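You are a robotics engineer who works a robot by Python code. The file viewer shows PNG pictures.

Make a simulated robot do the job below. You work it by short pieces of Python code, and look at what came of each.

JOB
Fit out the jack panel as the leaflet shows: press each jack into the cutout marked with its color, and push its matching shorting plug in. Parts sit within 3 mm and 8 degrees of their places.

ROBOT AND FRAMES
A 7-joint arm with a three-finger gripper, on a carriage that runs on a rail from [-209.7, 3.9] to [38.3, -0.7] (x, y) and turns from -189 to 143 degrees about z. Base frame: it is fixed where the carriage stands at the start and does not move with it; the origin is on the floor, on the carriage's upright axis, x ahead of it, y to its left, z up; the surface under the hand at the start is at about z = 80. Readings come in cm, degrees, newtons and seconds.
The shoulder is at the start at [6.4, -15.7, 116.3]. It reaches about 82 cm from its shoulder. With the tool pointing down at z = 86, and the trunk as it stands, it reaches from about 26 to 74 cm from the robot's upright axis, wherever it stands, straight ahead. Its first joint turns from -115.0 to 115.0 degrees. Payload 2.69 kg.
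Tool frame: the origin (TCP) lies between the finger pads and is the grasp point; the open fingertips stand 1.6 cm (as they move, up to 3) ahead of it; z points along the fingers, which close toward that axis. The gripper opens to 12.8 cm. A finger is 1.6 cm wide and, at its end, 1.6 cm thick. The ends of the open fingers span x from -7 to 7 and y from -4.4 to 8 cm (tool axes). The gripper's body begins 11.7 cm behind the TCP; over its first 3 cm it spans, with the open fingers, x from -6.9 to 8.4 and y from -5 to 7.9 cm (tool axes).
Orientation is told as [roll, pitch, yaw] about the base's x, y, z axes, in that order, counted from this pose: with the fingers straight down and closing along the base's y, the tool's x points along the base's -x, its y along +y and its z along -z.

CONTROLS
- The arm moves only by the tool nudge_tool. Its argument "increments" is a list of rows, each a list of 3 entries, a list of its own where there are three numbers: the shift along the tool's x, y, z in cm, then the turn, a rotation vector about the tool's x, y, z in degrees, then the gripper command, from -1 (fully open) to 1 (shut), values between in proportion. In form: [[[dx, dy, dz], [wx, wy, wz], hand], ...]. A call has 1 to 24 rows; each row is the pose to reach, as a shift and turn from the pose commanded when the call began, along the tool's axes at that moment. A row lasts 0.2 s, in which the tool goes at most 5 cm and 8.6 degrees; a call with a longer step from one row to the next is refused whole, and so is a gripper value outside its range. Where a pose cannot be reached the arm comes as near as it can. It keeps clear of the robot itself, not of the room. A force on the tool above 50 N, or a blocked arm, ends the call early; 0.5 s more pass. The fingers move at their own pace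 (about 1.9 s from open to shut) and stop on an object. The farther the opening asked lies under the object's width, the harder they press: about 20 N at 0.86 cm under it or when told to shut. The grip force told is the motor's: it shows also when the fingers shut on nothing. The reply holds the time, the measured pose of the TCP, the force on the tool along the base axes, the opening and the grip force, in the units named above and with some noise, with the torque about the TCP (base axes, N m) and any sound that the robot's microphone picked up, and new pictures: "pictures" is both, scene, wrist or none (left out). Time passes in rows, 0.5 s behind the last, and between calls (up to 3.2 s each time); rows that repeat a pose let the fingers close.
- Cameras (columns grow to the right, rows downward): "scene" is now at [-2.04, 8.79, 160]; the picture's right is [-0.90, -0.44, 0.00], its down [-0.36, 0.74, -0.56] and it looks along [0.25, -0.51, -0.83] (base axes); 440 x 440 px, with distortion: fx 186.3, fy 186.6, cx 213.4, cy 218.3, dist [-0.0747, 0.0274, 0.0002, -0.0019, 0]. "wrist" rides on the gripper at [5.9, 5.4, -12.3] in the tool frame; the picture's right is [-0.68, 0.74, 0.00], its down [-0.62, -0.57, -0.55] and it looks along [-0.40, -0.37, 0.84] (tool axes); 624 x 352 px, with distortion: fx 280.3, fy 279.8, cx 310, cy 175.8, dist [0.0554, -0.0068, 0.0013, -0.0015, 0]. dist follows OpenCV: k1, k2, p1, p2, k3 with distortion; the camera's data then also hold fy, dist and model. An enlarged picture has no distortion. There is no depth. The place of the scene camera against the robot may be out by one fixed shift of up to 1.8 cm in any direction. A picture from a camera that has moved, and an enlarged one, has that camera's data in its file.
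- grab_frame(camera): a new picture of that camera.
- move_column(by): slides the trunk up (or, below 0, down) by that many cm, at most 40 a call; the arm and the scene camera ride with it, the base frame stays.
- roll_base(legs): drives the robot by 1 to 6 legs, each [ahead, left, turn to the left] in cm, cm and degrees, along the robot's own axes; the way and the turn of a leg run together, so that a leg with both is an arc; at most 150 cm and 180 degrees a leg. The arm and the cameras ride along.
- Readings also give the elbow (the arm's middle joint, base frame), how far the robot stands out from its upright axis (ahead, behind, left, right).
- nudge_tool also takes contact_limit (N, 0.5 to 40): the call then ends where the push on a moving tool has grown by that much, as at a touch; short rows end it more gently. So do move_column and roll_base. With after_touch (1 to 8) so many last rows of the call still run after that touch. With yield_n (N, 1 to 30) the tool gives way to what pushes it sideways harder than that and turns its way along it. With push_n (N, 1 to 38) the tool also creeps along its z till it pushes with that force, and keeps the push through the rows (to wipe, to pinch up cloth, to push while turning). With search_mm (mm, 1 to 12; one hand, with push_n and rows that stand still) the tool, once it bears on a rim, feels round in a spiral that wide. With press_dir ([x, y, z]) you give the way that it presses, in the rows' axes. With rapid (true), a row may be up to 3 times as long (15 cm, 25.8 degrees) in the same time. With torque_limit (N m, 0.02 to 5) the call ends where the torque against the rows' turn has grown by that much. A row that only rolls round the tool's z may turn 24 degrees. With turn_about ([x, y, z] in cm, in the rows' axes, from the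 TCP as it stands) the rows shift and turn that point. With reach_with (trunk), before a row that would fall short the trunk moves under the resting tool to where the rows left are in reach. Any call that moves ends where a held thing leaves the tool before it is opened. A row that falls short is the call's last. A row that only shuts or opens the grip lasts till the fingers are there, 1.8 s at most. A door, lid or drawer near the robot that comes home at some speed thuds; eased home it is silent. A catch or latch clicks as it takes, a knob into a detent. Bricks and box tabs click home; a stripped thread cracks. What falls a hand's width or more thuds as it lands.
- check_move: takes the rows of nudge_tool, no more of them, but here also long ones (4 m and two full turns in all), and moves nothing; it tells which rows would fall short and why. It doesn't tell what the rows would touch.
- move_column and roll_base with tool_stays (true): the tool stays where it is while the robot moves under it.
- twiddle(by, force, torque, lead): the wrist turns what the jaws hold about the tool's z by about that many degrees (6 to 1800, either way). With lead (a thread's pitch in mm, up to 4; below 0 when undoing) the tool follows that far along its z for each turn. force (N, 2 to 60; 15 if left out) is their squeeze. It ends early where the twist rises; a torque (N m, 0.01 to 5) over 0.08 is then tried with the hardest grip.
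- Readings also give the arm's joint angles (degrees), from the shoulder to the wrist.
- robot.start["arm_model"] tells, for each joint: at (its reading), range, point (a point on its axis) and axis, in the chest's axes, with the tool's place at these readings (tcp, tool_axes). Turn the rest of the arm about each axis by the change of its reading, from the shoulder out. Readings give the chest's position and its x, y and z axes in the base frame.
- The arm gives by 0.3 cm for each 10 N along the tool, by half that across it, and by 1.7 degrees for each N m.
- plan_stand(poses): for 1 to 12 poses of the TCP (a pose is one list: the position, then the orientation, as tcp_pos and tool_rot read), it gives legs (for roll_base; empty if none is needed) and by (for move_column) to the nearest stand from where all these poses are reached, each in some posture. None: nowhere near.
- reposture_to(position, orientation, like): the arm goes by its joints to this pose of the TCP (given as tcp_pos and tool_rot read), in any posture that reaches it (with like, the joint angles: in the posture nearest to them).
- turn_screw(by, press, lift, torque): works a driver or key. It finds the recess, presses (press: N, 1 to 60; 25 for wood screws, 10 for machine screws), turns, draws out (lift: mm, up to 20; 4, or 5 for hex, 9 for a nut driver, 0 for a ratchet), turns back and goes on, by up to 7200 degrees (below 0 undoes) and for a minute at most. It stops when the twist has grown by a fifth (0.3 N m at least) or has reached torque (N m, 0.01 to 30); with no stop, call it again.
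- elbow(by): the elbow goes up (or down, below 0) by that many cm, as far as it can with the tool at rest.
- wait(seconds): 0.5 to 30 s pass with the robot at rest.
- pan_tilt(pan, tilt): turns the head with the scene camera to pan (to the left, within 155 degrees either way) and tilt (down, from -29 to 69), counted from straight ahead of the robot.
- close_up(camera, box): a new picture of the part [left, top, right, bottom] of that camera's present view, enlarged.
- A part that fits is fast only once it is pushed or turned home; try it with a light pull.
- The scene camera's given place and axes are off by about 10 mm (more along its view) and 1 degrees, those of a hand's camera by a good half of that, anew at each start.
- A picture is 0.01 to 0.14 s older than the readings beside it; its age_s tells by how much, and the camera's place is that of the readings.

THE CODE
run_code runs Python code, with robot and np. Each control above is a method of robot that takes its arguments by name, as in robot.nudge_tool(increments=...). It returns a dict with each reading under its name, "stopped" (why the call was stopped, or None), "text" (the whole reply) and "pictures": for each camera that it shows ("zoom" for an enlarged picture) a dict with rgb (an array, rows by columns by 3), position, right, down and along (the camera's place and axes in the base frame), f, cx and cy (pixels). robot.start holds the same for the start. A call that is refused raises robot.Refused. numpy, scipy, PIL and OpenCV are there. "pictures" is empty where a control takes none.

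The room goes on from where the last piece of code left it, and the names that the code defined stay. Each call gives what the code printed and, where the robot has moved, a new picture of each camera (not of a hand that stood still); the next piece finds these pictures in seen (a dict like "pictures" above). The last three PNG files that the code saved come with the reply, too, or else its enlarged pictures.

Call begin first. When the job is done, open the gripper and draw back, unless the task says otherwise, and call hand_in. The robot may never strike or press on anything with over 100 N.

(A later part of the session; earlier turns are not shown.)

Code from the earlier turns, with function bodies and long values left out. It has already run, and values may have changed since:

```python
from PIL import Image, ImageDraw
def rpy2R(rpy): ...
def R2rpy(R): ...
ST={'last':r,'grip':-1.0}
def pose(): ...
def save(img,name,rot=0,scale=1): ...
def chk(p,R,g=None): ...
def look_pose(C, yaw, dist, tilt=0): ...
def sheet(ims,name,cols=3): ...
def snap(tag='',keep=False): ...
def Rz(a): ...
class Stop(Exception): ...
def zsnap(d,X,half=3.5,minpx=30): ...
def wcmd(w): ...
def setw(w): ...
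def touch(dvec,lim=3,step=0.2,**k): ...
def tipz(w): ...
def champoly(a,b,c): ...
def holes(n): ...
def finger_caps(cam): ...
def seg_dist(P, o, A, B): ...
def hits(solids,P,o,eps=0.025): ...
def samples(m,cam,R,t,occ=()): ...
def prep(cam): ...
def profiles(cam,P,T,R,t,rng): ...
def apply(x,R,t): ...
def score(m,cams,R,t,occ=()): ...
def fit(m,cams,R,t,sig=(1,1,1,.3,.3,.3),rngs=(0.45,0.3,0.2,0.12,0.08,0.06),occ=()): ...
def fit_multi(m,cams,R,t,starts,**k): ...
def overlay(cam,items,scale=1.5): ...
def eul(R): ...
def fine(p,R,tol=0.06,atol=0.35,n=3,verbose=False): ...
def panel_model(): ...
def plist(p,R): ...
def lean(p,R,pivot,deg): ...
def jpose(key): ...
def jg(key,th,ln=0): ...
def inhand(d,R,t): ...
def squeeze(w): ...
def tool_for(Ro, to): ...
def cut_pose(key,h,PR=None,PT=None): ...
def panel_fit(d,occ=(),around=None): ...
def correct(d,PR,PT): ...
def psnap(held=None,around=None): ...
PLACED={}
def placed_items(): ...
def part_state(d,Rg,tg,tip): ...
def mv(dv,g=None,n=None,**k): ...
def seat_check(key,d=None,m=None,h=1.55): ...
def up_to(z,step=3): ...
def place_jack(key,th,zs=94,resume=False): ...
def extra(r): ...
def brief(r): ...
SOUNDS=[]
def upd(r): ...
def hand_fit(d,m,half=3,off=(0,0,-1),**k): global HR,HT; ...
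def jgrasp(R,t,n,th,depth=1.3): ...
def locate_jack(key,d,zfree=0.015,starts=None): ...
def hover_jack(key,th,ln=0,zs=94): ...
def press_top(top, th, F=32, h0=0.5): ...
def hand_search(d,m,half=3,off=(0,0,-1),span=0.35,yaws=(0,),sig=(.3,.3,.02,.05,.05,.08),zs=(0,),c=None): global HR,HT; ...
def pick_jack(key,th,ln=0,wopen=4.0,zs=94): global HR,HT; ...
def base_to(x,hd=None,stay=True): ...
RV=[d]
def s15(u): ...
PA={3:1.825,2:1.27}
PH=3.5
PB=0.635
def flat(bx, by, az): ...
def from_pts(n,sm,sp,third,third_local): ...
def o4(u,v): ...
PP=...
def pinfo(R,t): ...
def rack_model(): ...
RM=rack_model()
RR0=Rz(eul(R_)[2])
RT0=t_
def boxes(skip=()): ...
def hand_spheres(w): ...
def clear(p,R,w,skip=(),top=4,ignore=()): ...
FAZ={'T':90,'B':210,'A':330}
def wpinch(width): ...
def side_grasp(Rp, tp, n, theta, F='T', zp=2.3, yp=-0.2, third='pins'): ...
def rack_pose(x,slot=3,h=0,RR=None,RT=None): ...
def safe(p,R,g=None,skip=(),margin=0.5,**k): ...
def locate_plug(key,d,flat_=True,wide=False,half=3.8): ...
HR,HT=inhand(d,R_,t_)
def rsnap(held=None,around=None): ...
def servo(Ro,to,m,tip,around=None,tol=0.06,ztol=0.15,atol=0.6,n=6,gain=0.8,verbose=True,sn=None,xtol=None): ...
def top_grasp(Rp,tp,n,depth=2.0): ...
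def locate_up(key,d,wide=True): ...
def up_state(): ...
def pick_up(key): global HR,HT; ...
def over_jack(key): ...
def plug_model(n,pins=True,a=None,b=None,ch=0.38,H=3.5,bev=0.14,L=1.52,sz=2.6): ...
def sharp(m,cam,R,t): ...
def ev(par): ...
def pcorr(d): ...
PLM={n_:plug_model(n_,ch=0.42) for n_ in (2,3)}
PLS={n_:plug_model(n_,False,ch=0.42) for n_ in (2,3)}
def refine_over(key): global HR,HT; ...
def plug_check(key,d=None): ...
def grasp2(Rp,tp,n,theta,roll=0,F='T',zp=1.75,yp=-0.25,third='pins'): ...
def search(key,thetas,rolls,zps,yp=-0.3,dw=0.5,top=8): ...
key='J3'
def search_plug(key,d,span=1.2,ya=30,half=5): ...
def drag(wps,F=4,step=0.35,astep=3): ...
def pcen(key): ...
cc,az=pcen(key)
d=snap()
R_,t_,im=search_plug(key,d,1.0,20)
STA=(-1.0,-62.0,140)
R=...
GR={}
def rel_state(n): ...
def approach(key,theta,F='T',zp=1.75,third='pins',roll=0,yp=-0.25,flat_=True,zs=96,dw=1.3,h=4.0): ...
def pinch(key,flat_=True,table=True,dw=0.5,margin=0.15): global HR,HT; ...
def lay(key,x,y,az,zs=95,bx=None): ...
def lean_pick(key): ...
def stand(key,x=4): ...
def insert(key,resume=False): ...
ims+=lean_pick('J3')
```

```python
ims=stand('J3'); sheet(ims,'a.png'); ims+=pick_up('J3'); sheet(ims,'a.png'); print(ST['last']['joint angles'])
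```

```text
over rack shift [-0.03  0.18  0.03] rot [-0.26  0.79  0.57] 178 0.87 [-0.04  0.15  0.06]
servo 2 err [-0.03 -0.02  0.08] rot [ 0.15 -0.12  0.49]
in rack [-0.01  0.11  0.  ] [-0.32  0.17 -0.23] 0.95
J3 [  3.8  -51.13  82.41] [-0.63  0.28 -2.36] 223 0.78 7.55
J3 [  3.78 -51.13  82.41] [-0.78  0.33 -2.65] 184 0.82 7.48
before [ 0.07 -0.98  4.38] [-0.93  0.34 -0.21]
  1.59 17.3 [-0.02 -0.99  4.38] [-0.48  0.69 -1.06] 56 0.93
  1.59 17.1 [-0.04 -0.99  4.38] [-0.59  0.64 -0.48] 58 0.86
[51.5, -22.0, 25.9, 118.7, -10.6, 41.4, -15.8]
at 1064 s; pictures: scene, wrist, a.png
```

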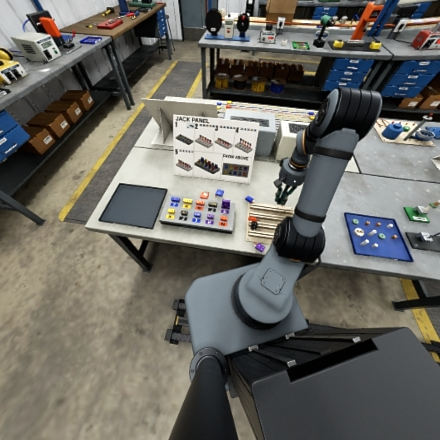

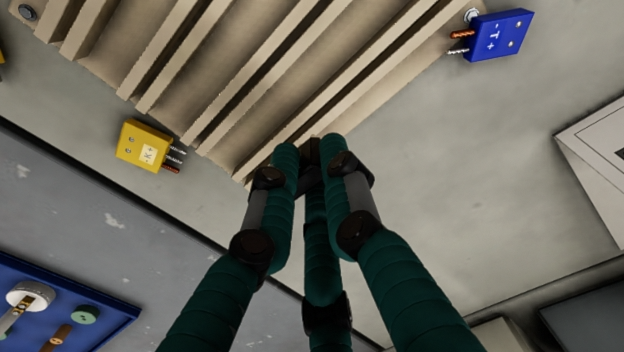

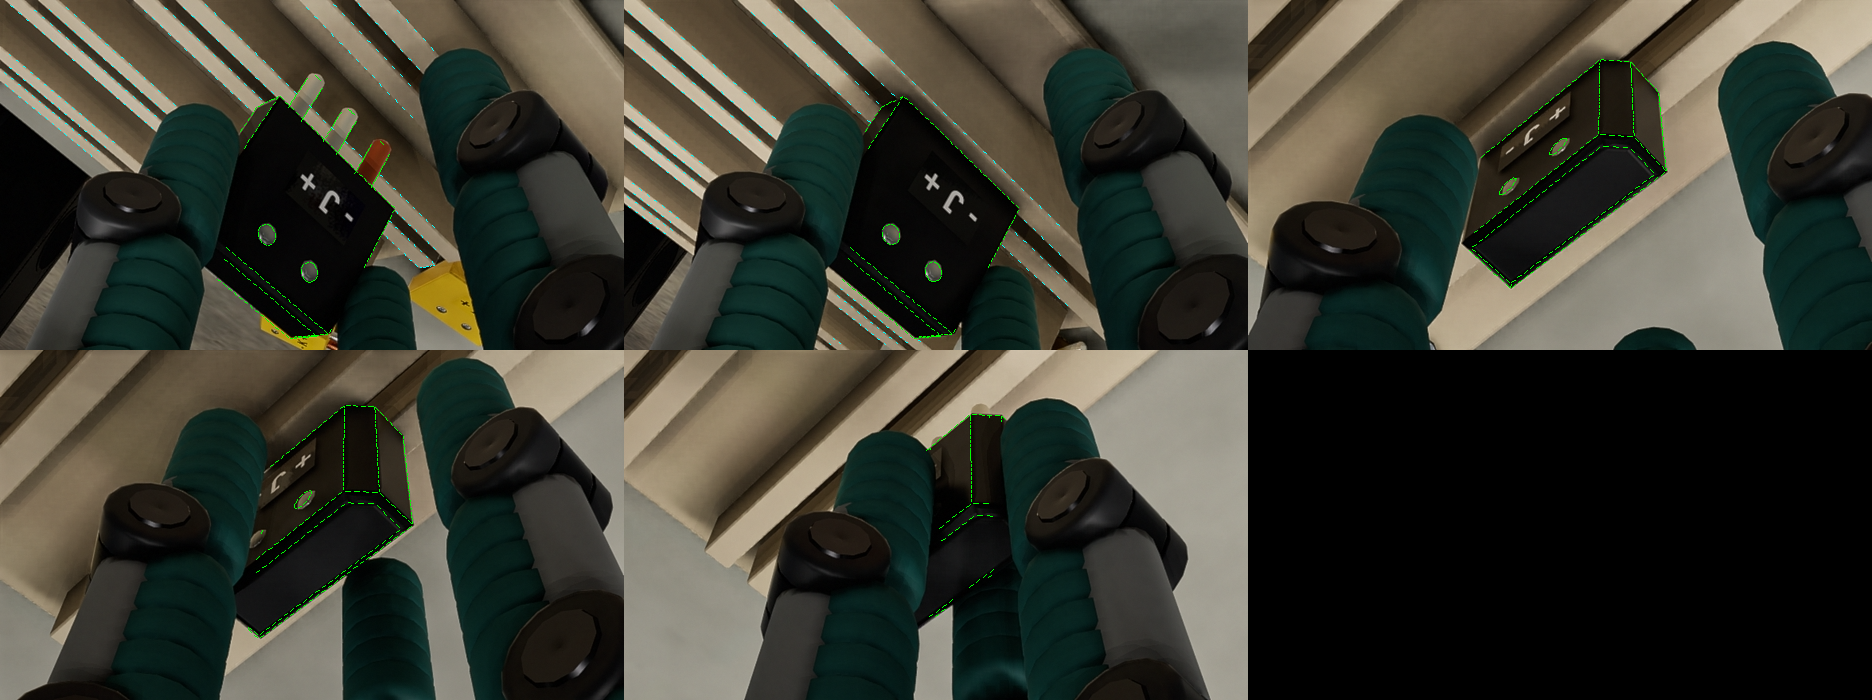

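```python
ims=insert('J3'); sheet(ims,'a.png'); ims.append(approach('N3',0,'B')); sheet(ims,'a.png',2); print(ST['last']['joint angles'])
```

```text
over jack [-0.06 -1.    4.37] [-0.41  0.47  0.29] {'n': 51, 'inl': 0.94, 'sd': array([0.03, 0.03, 0.01, 0.46, 0.66, 1.18])} [-0.12  0.05 -0.01]
in hand [-0.02 -0.99  4.35] [-0.38  0.03 -0.73] {'n': 55, 'inl': 0.82, 'sd': array([0.03, 0.01, 0.04, 0.28, 0.59, 0.79])}
jack [0.01 0.   0.  ] [-0.   -0.   -1.51] 146 0.99
servo 6 err [-0.03  0.06  0.05] rot [-0.    0.48 -0.16]
 first push [-0.03 -0.04 -0.61] [ 0.23 -0.43  0.17] [-0.41, 1.89, 2.28] False
   ## 1082.7 heard: snap
 second push [-0.02 -0.05  0.02] [-0.11 -0.45  0.17] [-0.04, 3.21, 18.19] False
t 1092.0 pos [35.12, -46.91, 91.81] rot [0.1, 0.0, -61.0] F [0.4, -1.4, 5.3] T [-0.03, -0.04, 0.0] w 0.21 17.4 stop stopped in row 16: the force on the tool changed by as much as was ask
J3 plug offset [0.02 0.   0.06] [ 0.19  0.07 -1.22] 191 0.73
N3 c [ 40.55 -54.95  80.71] az 76.6 el 0.1 roll 0.0 260 0.8 7.38
[16.5, -26.4, 43.7, 92.8, -13.6, 50.0, 2.6]
at 1098 s; pictures: scene, wrist, a.png
```

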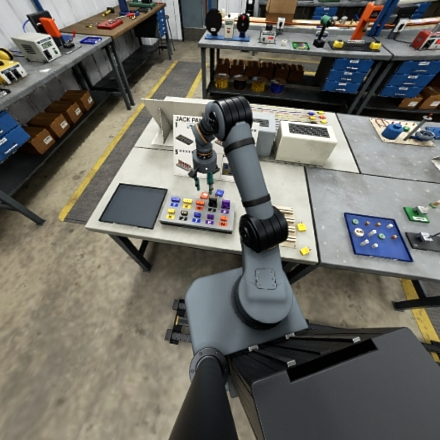

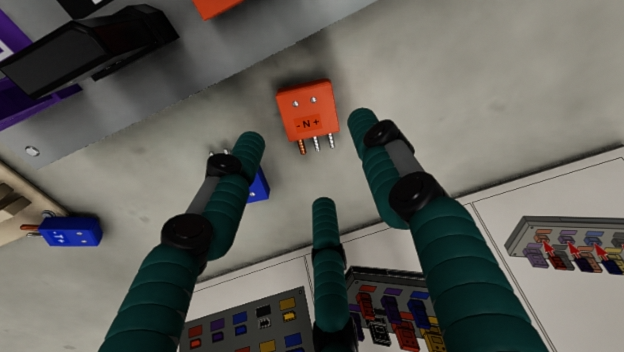

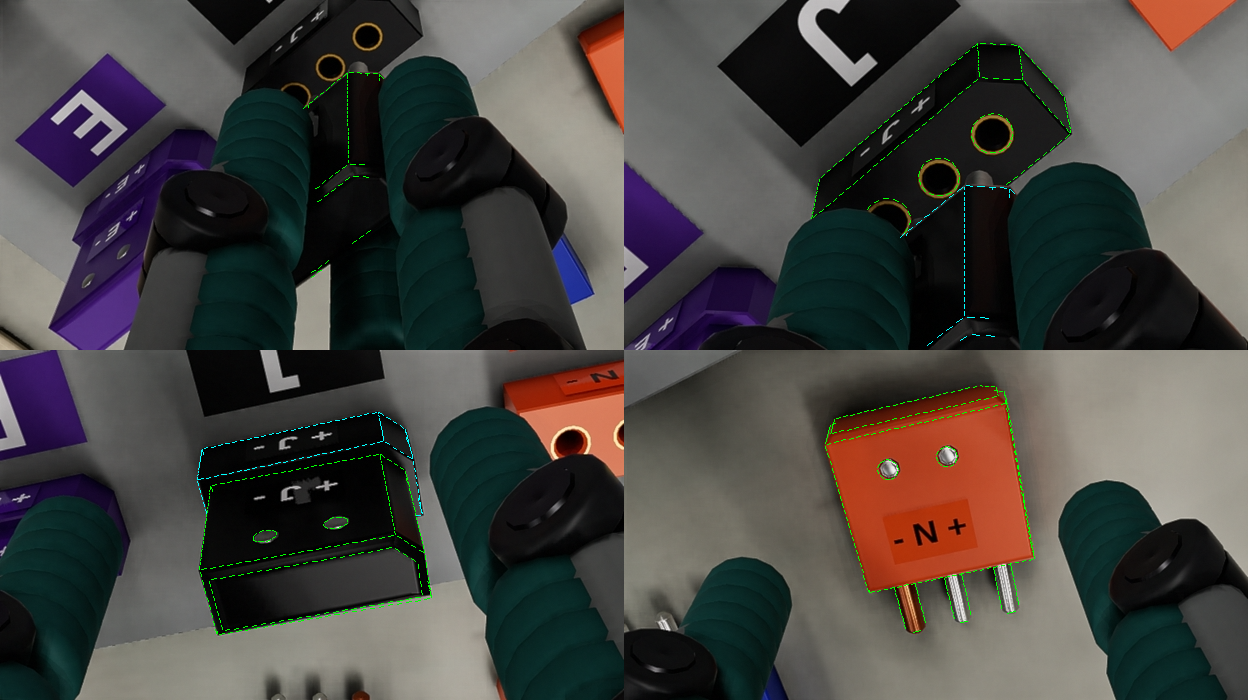

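```python
ims=pinch('N3'); sheet(ims,'a.png'); ims+=lay('N3',*STA); sheet(ims,'a.png'); ims+=lean_pick('N3'); sheet(ims,'a.png'); print(ST['last']['joint angles'])
```

```text
N3 c [ 40.42 -54.96  80.71] az 76.8 el 0.0 roll 0.0 245 0.87 7.21
over plan [-0.07  0.04 -0.13] True
N3 c [ 40.48 -54.94  80.71] az 77.0 el 0.0 roll 0.0 225 0.92 7.4
before shift [ 0.13 -0.14  0.01] rot [0.31 0.09 0.09]
grip 4.4 18.5
4.4 18.1 shift [ 0.03 -0.13 -0.06] rot [0.63 0.39 0.12] 219 0.82
laid (array([ 0.23, -0.02, -0.44]), array([-0.13, -0.12, -0.08])) True
N3 c [ -0.56 -62.07  80.71] az 140.1 el 0.0 roll 0.0 264 0.86 7.23
N3 c [ -0.59 -62.09  80.71] az 140.3 el -0.0 roll -0.0 170 0.88 7.65
N3 c [ -0.58 -62.09  80.7 ] az 139.9 el 0.0 roll -0.1 202 0.9 7.37
over plan [0.06 0.21 0.18] True
N3 c [ -0.55 -62.12  80.7 ] az 140.5 el 0.0 roll 0.0 206 0.77 7.28
before shift [-0.14  0.21 -0.11] rot [ 0.51 -1.08 -0.19]
grip 4.3 20.1
4.3 19.3 shift [-0.01  0.24 -0.17] rot [ 2.33 -0.26  0.99] 187 0.88
[53.1, 15.1, 59.4, 98.4, 51.0, 70.9, -84.0]
at 1161 s; pictures: scene, wrist, a.png
```

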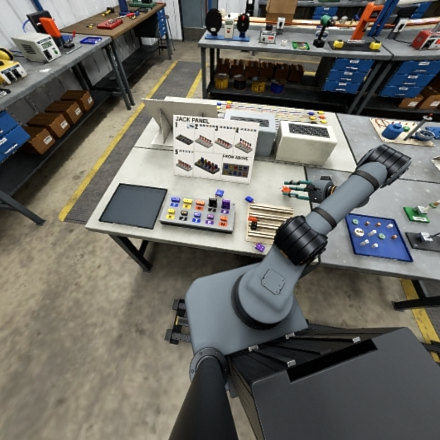

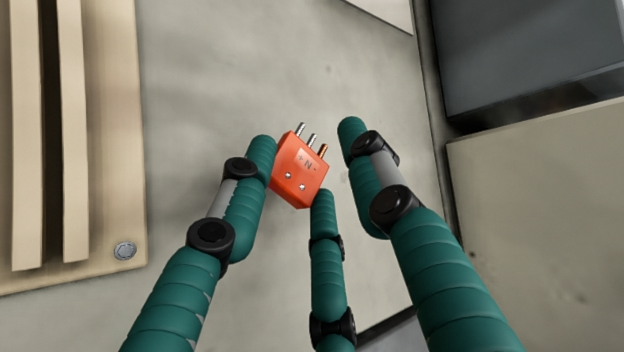

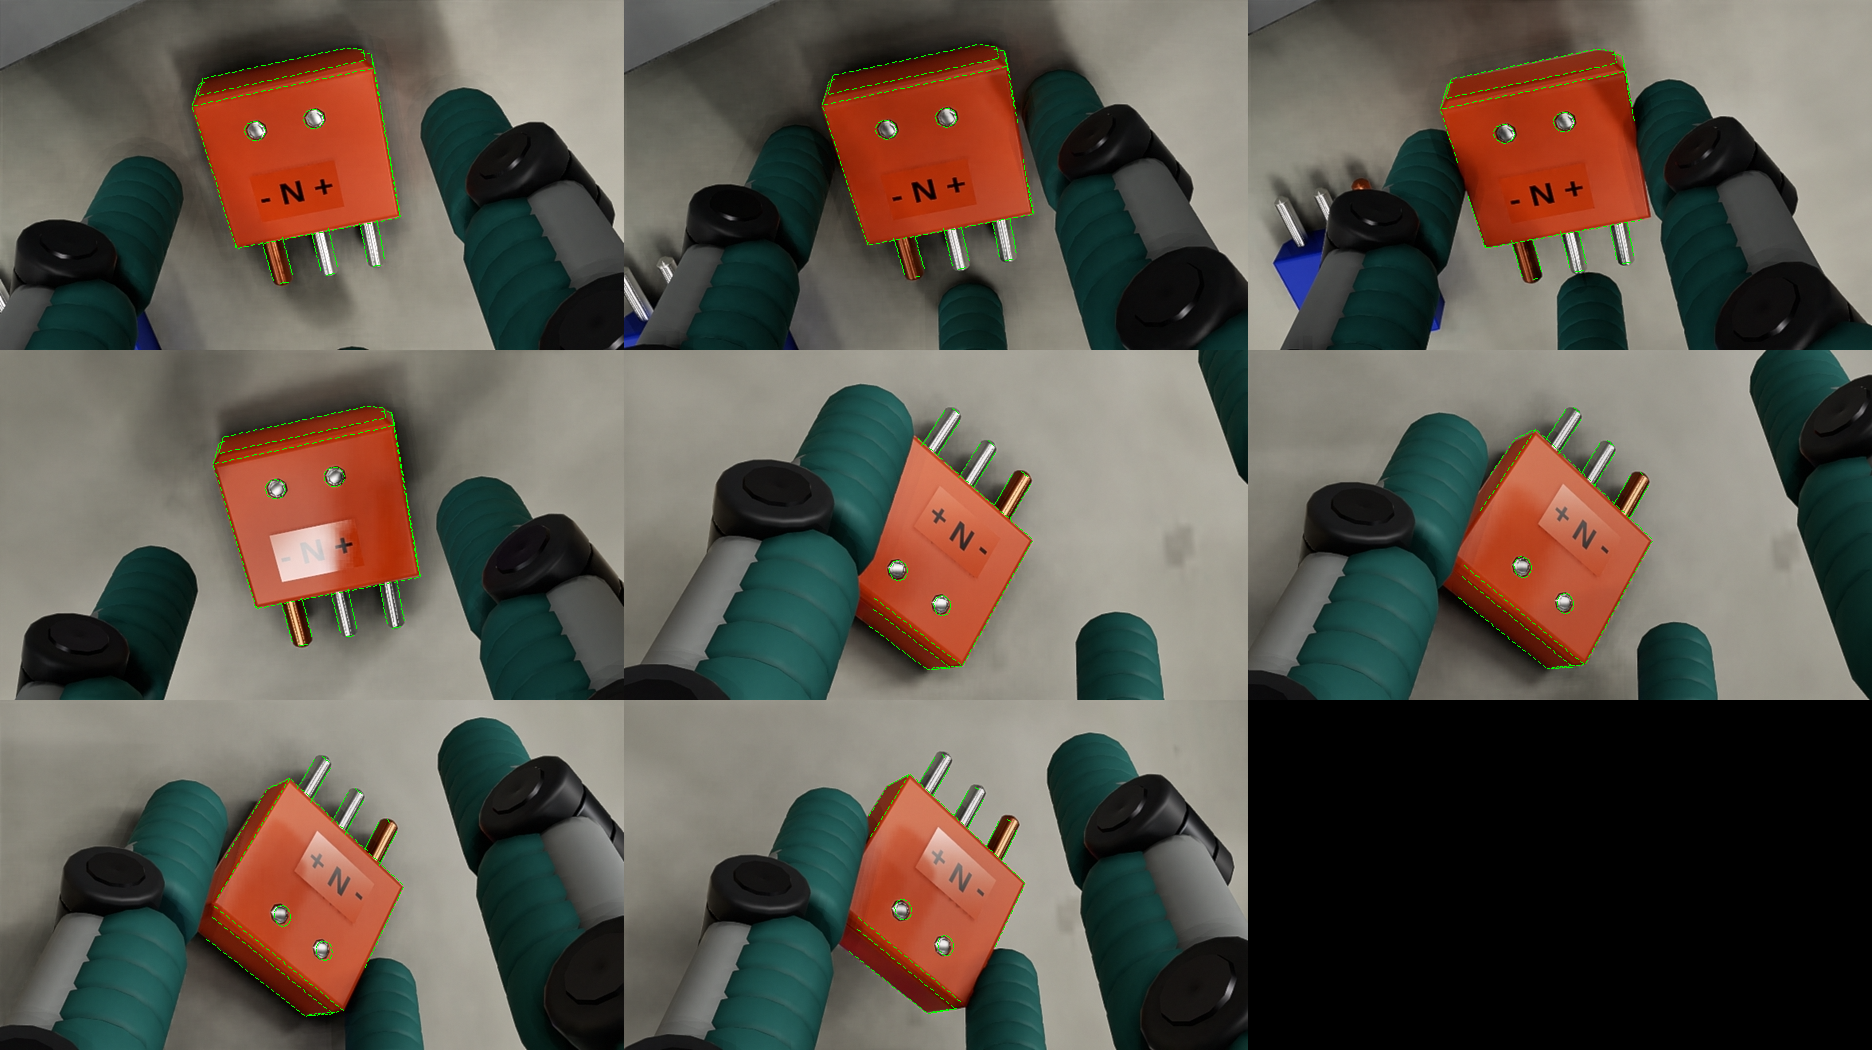

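```python
ims=stand('N3'); sheet(ims,'a.png'); ims+=pick_up('N3'); sheet(ims,'a.png'); ims+=insert('N3'); sheet(ims,'a.png'); print(ST['last']['joint angles'])
o=search('K3',[0,10,20],[0],[1.0,1.75,2.3],yp=-0.25,dw=0.5,top=5)
```

```text
over rack shift [ 0.    0.24 -0.18] rot [ 0.33 -0.58  1.34] 190 0.98 [-0.03  0.18  0.09]
servo 2 err [ 0.1  -0.    0.02] rot [-0.07  0.03 -0.07]
in rack [-0.23  0.18 -0.01] [-0.12  0.22  0.3 ] 0.99
N3 [  3.59 -51.17  82.41] [-0.6   0.13 -2.12] 256 0.76 7.34
N3 [  3.57 -51.16  82.41] [-0.22 -0.03 -3.01] 181 0.85 7.49
before [ 0.03 -1.05  4.31] [-0.35 -0.   -1.02]
  1.56 17.6 [-0.03 -1.03  4.31] [0.55 0.54 0.22] 55 0.91
  1.56 17.7 [-0.04 -1.02  4.31] [ 0.4  -0.01  0.1 ] 57 0.86
t 1207.9 pos [15.31, -50.14, 97.14] rot [-0.2, 0.0, -91.9] F [1.5, -0.6, 0.3] T [0.02, 0.0, 0.0] w 0.66 0.0 stop stopped in row 5: the held thing left the tool; the commanded pose is 
over jack [-0.04 -1.    4.31] [0.45 0.01 0.  ] {'n': 3, 'inl': 1.0, 'sd': array([0.05, 0.06, 0.01, 0.95, 1.13, 2.  ])} [-0.07 -0.05 -0.04]
in hand [-0.02 -0.97  4.31] [ 0.46  0.03 -0.25] {'n': 5, 'inl': 0.8, 'sd': array([0.06, 0.01, 0.05, 0.34, 1.13, 1.44])}
jack [0.03 0.   0.  ] [ 0.   -0.   -1.94] 157 0.89
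servo 6 err [-0.01 -0.06 -0.01] rot [-0.23  0.07 -0.07]
 first push [ 0.09  0.01 -0.64] [ 0.25 -0.07  0.07] [-0.23, -0.21, -0.17] False
 second push [ 0.05  0.1  -0.63] [ 0.27 -0.06  0.07] [-0.28, 0.01, -0.15] False
t 1234.8 pos [41.11, -47.51, 89.85] rot [0.1, 0.1, -121.5] F [-0.7, -0.1, -0.8] T [0.01, -0.01, -0.02] w 0.49 0.0 stop 
N3 plug offset [ 0.03  0.   -0.47] [ 0.2   0.05 -1.81] 50 0.46
[4.7, -19.0, 25.6, 114.9, -11.8, 45.8, 55.7]
(-0.16, 'pins', 0, 0, 2.3, [(-0.51, 'plate', 'Atip'), (0.1, 'table', 'tips'), (0.12, 'rail', 'Akn')])
(-0.18, 'pins', 10, 0, 2.3, [(-0.53, 'plate', 'Atip'), (0.08, 'table', 'tips'), (0.11, 'rail', 'Akn')])
(-0.19, 'pins', 20, 0, 2.3, [(-0.54, 'plate', 'Atip'), (0.04, 'rail', 'Akn'), (0.06, 'table', 'tips')])
(-0.2, 'back', 0, 0, 2.3, [(-0.55, 'plate', 'Btip'), (0.04, 'rail', 'Bkn'), (0.1, 'table', 'tips')])
(-0.24, 'pins', 0, 0, 1.75, [(-0.59, 'plate', 'Atip'), (0.05, 'rail', 'Akn'), (0.1, 'table', 'tips')])
at 1237 s; pictures: scene, wrist, a.png
```

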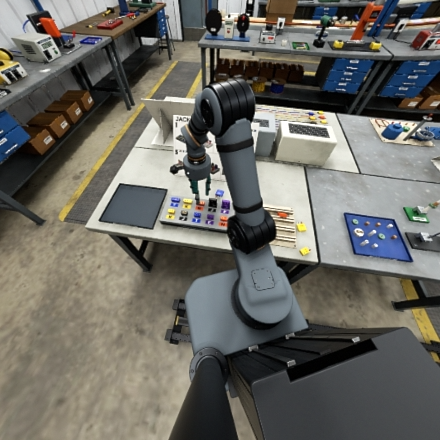

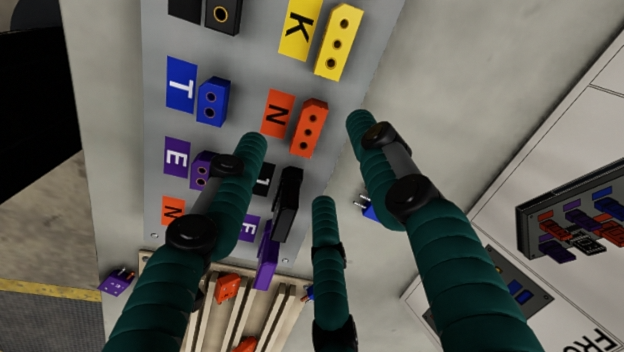

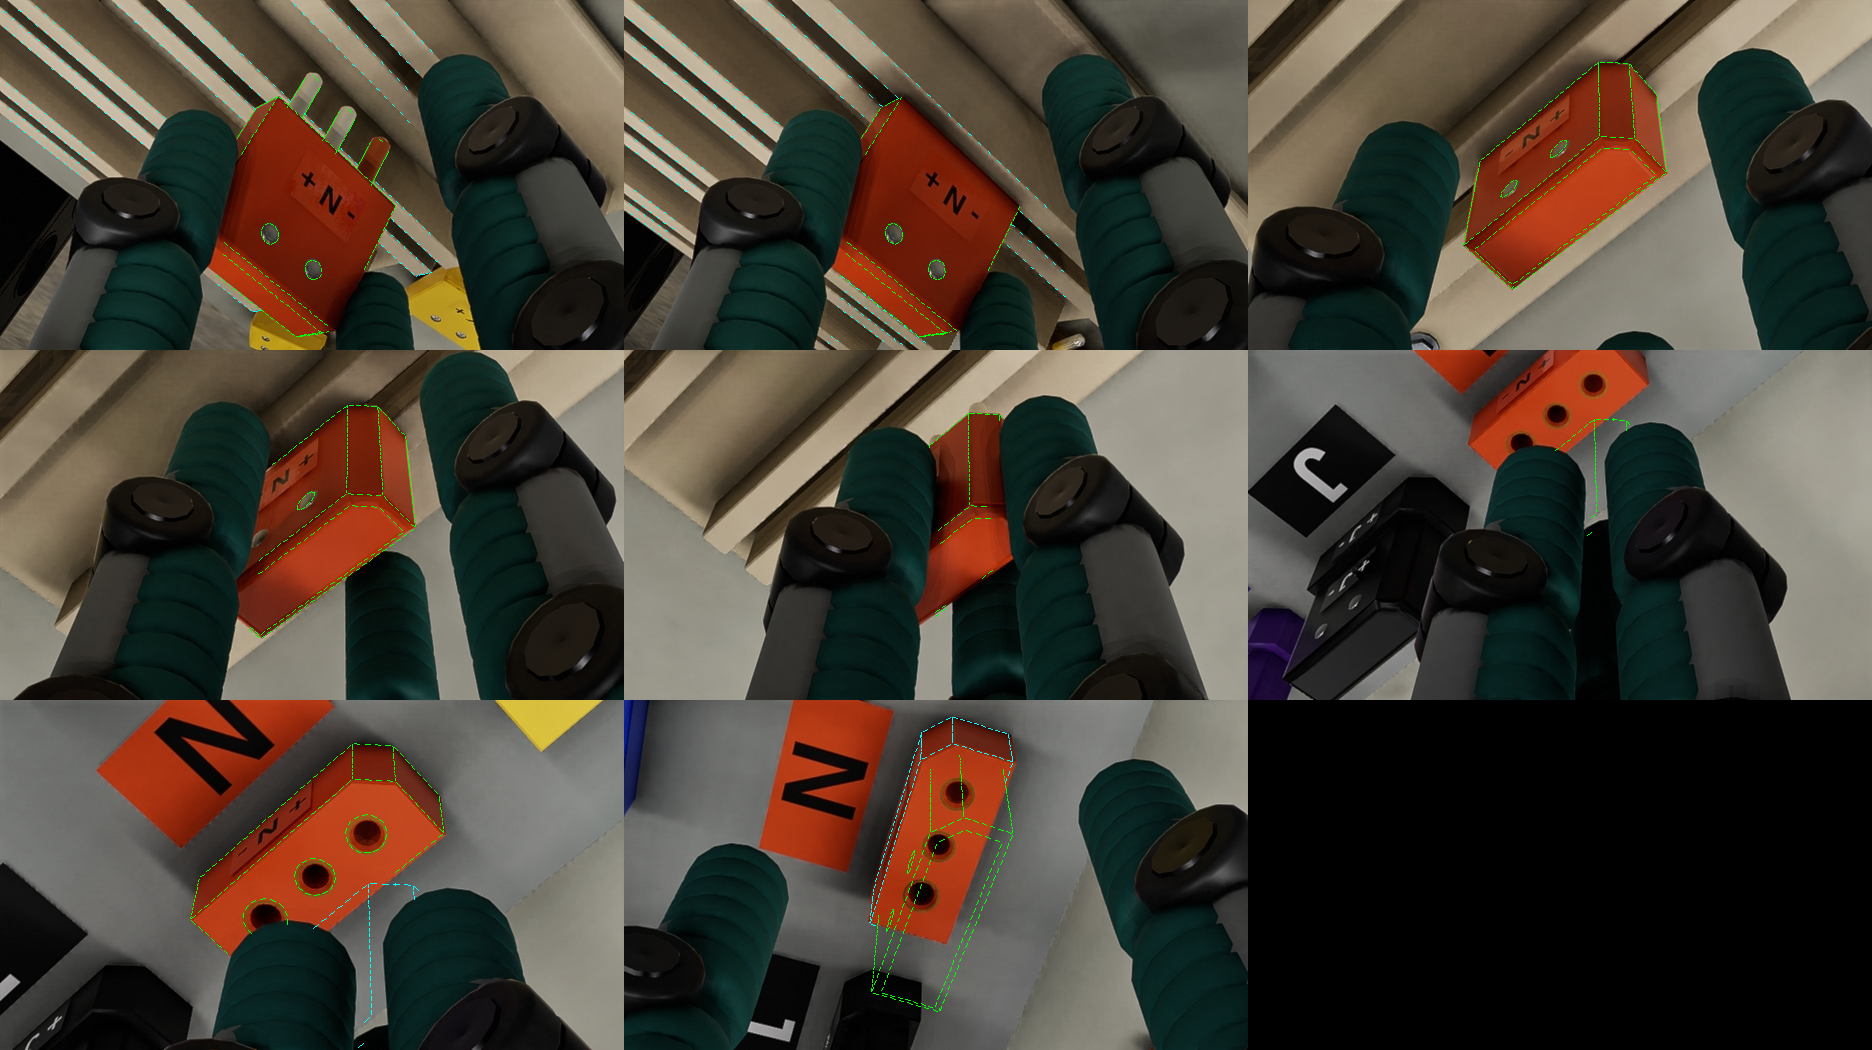

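```python
PLACED.pop('N3p'); PP.pop('N3'); MISHAP=['N3 plug fell onto the rack']
def upd(r):
    ST['last']=r
    for l in r['text'].split('\n'):
        if l.startswith('heard'): SOUNDS.append((r['t'],l)); print('   ##',r['t'],l)
    if r.get('stopped') and 'left the tool' in r['stopped']:
        ST['holding']=False; brief(r); raise Stop('DROPPED: '+r['stopped'])
    return r
up_to(97); RZ2=[]
for yaw,tilt in [(-100,10),(-20,10)]:
    p,R=look_pose([8,-48,82],yaw,13,tilt); safe(p,R,g=wcmd(10)); d=snap(); RZ2.append(zsnap(d,[9,-47,82],7)); RV.append(d)
sheet([np.array(Image.fromarray(z['rgb']).resize((936,525),Image.BICUBIC)) for z in RZ2],'a.png',2)
```

```text
at 1244 s; pictures: scene, wrist, a.png
```

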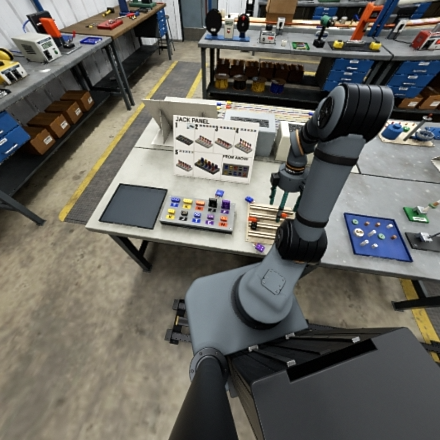

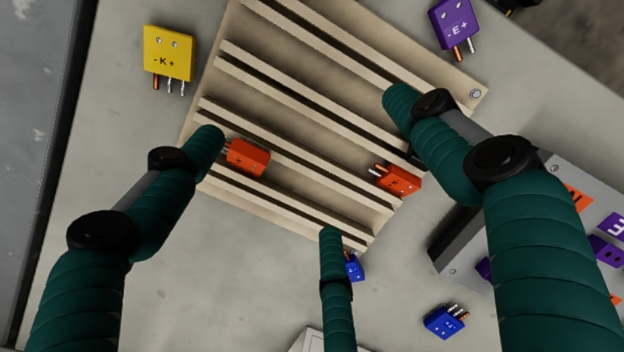

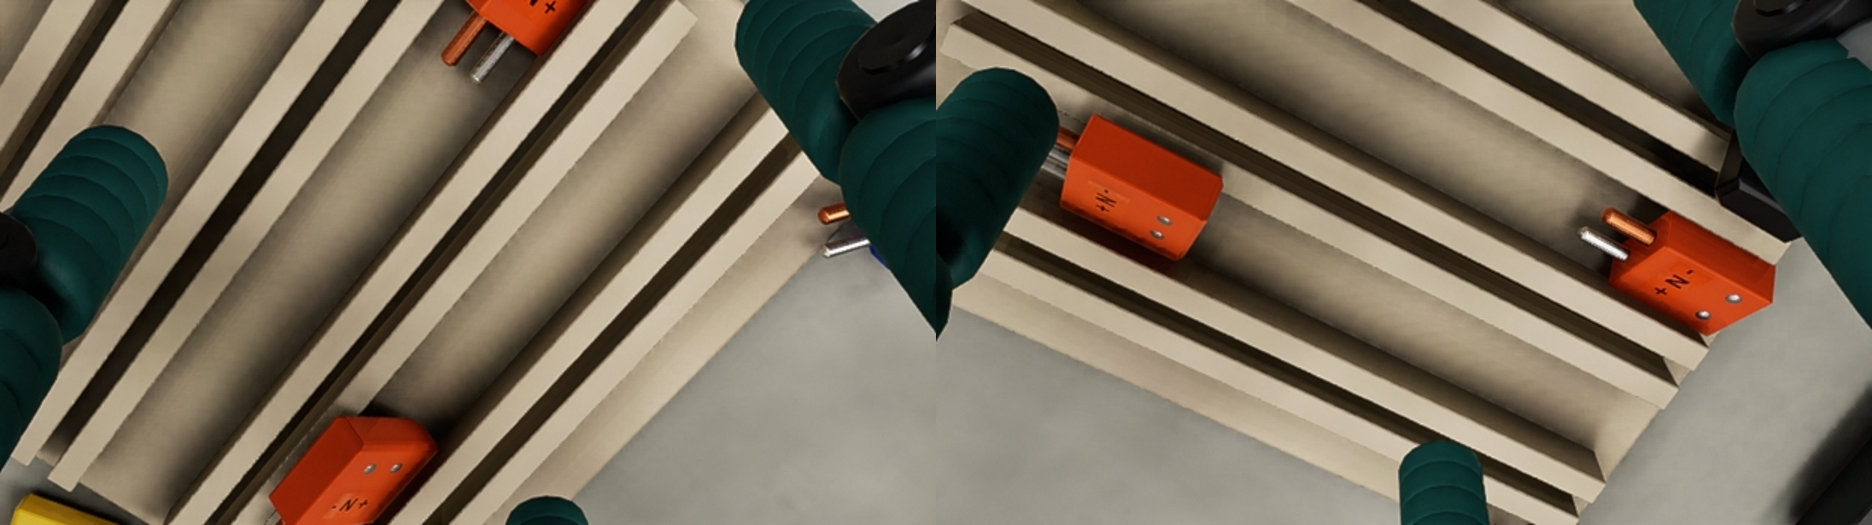

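```python
key='N3'; n=3; ST['key']=key; cams=[]
for yaw,tilt in [(-135,5),(-225,8)]:
    p,R=look_pose([2.3,-48.5,82.5],yaw,10,tilt); safe(p,R); d=rsnap(); cams.append(zsnap(d,[2.0,-48.5,82.3],4))
best=None
for ro in (35,45,55):
    R,t=flat(2.6,-48.5,-1); Q=Rz(ro); R=R@Q
    if R[2,0]>0: R=flat(2.6,-48.5,-1)[0]@Rz(-ro)
    for dx in (-1,-.5,0,.5):
        for dy in (-.3,0,.3):
            t=np.array([2.6+dx,-48.5+dy,82.35])-R[:,2]*1.75
            R1,t1,info=fit(PLM[3],cams,R,t,sig=(.5,.5,.3,.2,.1,.1),rngs=(.4,.25,.12,.07),occ=[(RM,RR0,RT0)]); s_=score(PLM[3],cams,R1,t1,[(RM,RR0,RT0)])
            if best is None or s_>best[0]: best=(s_,R1,t1,info)
PP[key]=best[1:3]; print(best[0],pinfo(*PP[key]),best[3])
R,t=PP[key]; print(np.array([t+R@[x,y,1.75] for x,y in champoly(PA[3],PB,.42)]))
sheet([overlay(c,[(PLM[3],*PP[key]),(RM,RR0,RT0)],1.5) for c in cams],'a.png',2)
```

```text
7.140529487021851 c [  1.95 -48.2   82.24] az -2.1 el 1.0 roll -46.6 {'n': 473, 'inl': 0.77, 'sd': array([0.01, 0.01, 0.02, 0.34, 0.31, 0.2 ])}
[[  1.95 -47.41  84.01]
 [  1.91 -49.91  81.35]
 [  1.94 -49.29  80.77]
 [  1.96 -48.7   80.79]
 [  2.   -46.48  83.13]]
at 1251 s; pictures: scene, wrist, a.png
```

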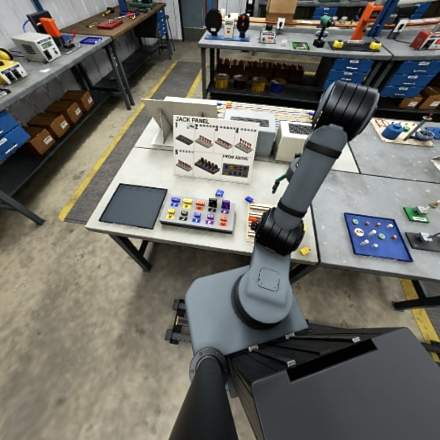

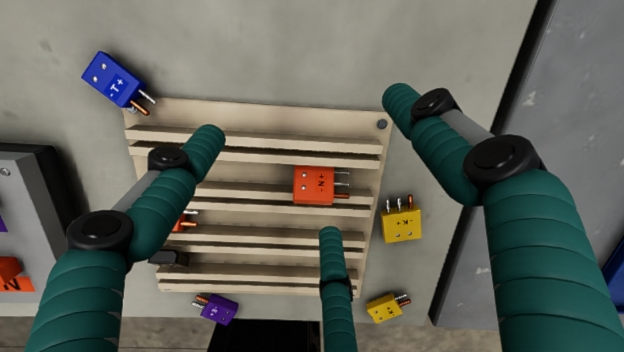

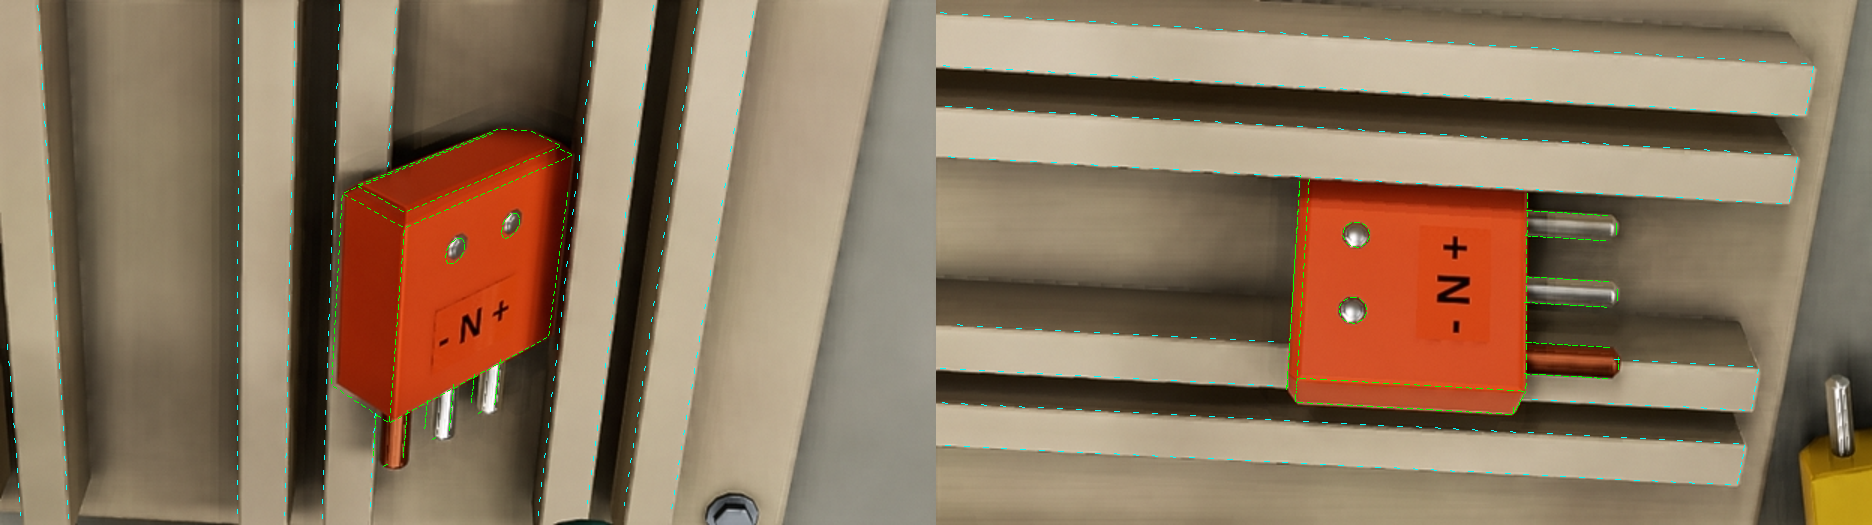

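```python
WL=wpinch(PH+1.52)
def len_grasp(Rp,tp,tilt,F='T',xc=0.0,below=0.9,wc=WL):
    # pinch along the plug's length; the free finger is on the low (+) side; tilt raises it
    ax=Rp[:,2]; z=np.array([0,0,-1.]); z=z-ax*(z@ax); z/=np.linalg.norm(z)
    u=np.cross(ax,z); u*=np.sign(u@Rp[:,0]); th=np.radians(tilt); z,u=z*np.cos(th)+u*np.sin(th),u*np.cos(th)-z*np.sin(th)
    R=np.stack([np.cross(u,z),u,z],1)@Rz(90-FAZ[F]); mid=tp+Rp@[xc,0,(PH-1.52)/2]
    return mid+u*(wc/2+0.8)/2+z*(below-tipz(wc)),R
print(WL)
for tilt in (0,5,10):
    for F in 'TAB':
        p,R=len_grasp(*PP[key],tilt,F); print(tilt,F,R2rpy(R),clear(p,R,WL+0.8,[key],3),chk(p,R)['text'][:25])
```

```text
6.044117564070644
0 T [  0.     1.02 177.93] [(-0.01, 'rail', 'Btip'), (0.57, 'plate', 'Btip'), (1.08, 'rail', 'Atip')] every row is in reach
0 A [-0.89 -0.51 57.94] [(-0.01, 'rail', 'Ttip'), (0.57, 'plate', 'Ttip'), (1.08, 'rail', 'Btip')] every row is in reach
0 B [  0.89  -0.51 -62.07] [(-0.01, 'rail', 'Atip'), (0.57, 'plate', 'Atip'), (1.08, 'rail', 'Ttip')] every row is in reach
5 T [  5.     1.02 177.93] [(-0.04, 'rail', 'B'), (0.55, 'plate', 'Btip'), (1.07, 'rail', 'Atip')] every row is in reach
5 A [-3.39  3.82 57.77] [(-0.04, 'rail', 'T'), (0.55, 'plate', 'Ttip'), (1.07, 'rail', 'Btip')] every row is in reach
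5 B [ -1.62  -4.84 -62.04] [(-0.04, 'rail', 'A'), (0.55, 'plate', 'Atip'), (1.07, 'rail', 'Ttip')] every row is in reach
10 T [ 10.     1.02 177.93] [(-0.06, 'rail', 'B'), (0.53, 'plate', 'Btip'), (1.07, 'rail', 'Atip')] every row is in reach
10 A [-5.93  8.13 57.42] [(-0.06, 'rail', 'T'), (0.53, 'plate', 'Ttip'), (1.07, 'rail', 'Btip')] every row is in reach
10 B [ -4.14  -9.17 -61.83] [(-0.06, 'rail', 'A'), (0.53, 'plate', 'Atip'), (1.07, 'rail', 'Ttip')] every row is in reach
at 1251 s; pictures: scene, wrist
```

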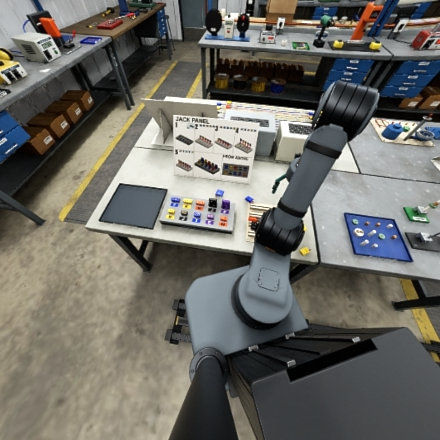

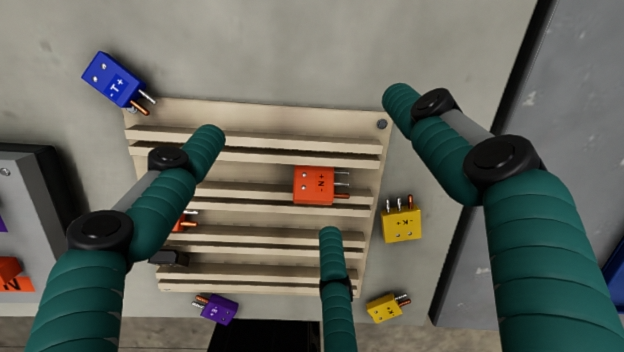

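```python
def len_pinch(key,tilt,F,xc,below=0.9,dw=0.8,sq=0.6):
    global HR,HT
    n=int(key[1]); ST['key']=key; p,R=len_grasp(*PP[key],tilt,F,xc,below); print(clear(p,R,WL+dw,[key],4)); z=R[:,2]
    up_to(95); setw(WL+dw); safe([p[0],p[1],95],R); safe(p-z*4,R,skip=[key])
    d=rsnap(); occ=[(RM,RR0,RT0)]+[(PLM[int(k_[1])],*PP[k_]) for k_ in PP if k_!=key]
    c=zsnap(d,pcen(key)[0],3.8); R1,t1,info=fit(PLM[n],[c],*PP[key],sig=(.1,.05,.03,.02,.02,.02),rngs=(.2,.12,.07),occ=occ); print(pinfo(R1,t1),info['inl']); ims=[overlay(c,[(PLM[n],R1,t1)],1)]
    PP[key]=(R1,t1); p,R=len_grasp(*PP[key],tilt,F,xc,below)
    d=fine(p-z*2.4,R,tol=0.1,atol=0.6,n=3); r=touch(p-d['pt'],2.5,0.15); brief(r); d=snap(); print('off plan',d['pt']-p)
    if np.linalg.norm(d['pt']-p)>0.35: sheet(ims,'a.png'); raise Stop('not down')
    d=fine(p,R,tol=0.1,atol=0.8,n=1)
    c=zsnap(d,pcen(key)[0],3.8); R1,t1,info=fit(PLM[n],[c],*PP[key],sig=(.1,.1,.05,.02,.02,.02),rngs=(.2,.12,.07),occ=occ); HR,HT=inhand(d,R1,t1); ims.append(overlay(c,[(PLM[n],R1,t1)],1))
    r=squeeze(WL+0.25); r=squeeze(WL-0.15-sq); brief(r); ST['holding']=True
    d=snap(); Ro,to,info,c=hand_fit(d,PLM[n],3.8,(0,0,1),sig=(.1,.1,.1,.08,.08,.08),rngs=(.3,.2,.15,.1,.07),occ=occ[:1]); print(pinfo(Ro,to),info['inl']); ims.append(overlay(c,[(PLM[n],Ro,to)],1))
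    return ims
ims=len_pinch('N3',0,'B',0.555); sheet(ims,'a.png')
```

```text
[(0.16, 'plate', 'Atip'), (0.37, 'rail', 'A'), (0.7, 'rail', 'Ttip'), (0.87, 'table', 'tips')]
c [  2.01 -48.21  82.24] az -2.1 el 1.1 roll -46.0 0.83
t 1265.1 pos [1.09, -50.28, 84.17] rot [1.2, -0.6, -61.6] F [0.5, 0.7, 0.8] T [0.01, -0.01, -0.03] w 6.87 0.0 stop 
off plan [-0.04  0.23  0.22]
t 1268.8 pos [0.99, -50.5, 83.84] rot [0.8, -0.4, -62.2] F [1.2, 0.1, -0.4] T [0.01, 0.01, -0.02] w 5.94 12.7 stop 
c [  1.89 -48.27  82.17] az -0.8 el 0.2 roll -44.9 0.79
at 1269 s; pictures: scene, wrist, a.png
```

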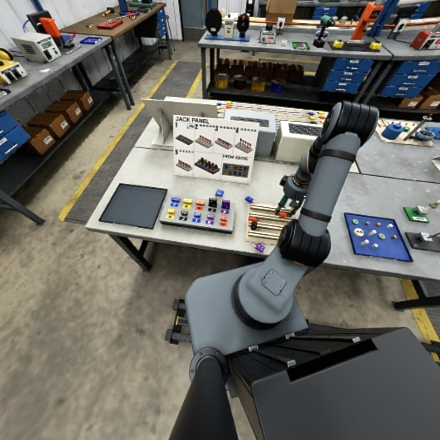

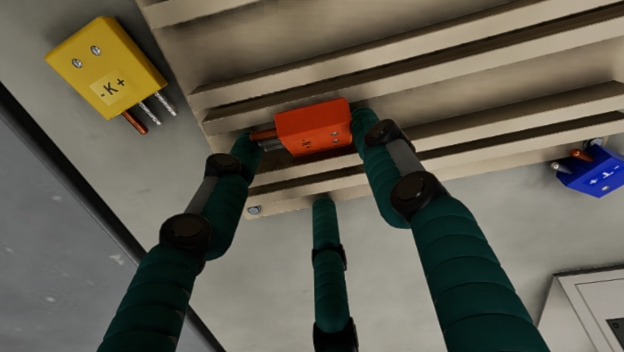

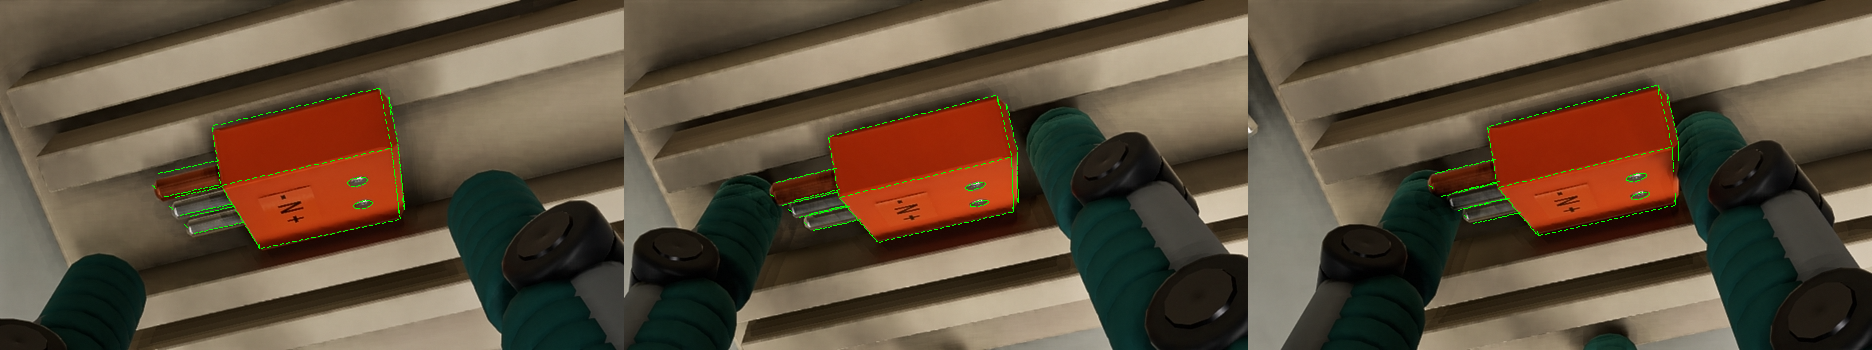

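```python
def lift_check(key,hs=(0.4,0.8,1.5,1.0)):
    n=int(key[1])
    for h in hs:
        r=touch([0,0,h],4,0.2)
        if r['stopped']: brief(r); raise Stop('caught on lifting')
    d=snap(); Ro,to,info,c=hand_fit(d,PLM[n],3.8,(0,0,1),sig=(.1,.1,.1,.1,.1,.1),rngs=(.3,.2,.15,.1,.07)); print(ST['last']['grip_width'],ST['last']['grip_force'],pinfo(Ro,to),info['n'],info['inl']); return overlay(c,[(PLM[n],Ro,to)],1)
ims=[lift_check('N3')]; sheet(ims,'a.png')
p0,R_0=pose(); safe(p0+[0,-13,0],R_0,skip=[key],step=1.2)
Ro,to=flat(2,-62,-1); p,R=tool_for(Ro,to); print(p,R2rpy(R),clear(p+[0,0,.5],R,WL+1,[key]),chk(p,R)['text'][:200])
```

```text
5.88 11.7 c [  1.77 -48.26  85.87] az -0.6 el -0.6 roll -46.0 216 0.85
[  1.11 -62.28  83.53] [-25.14 -39.9  -52.8 ] [(0.02, 'table', 'tips'), (1.19, 'table', 'Akn'), (2.3, 'rail', 'cam'), (2.43, 'rail', 'cam')] every row is in reach
at 1278 s; pictures: scene, wrist, a.png
```

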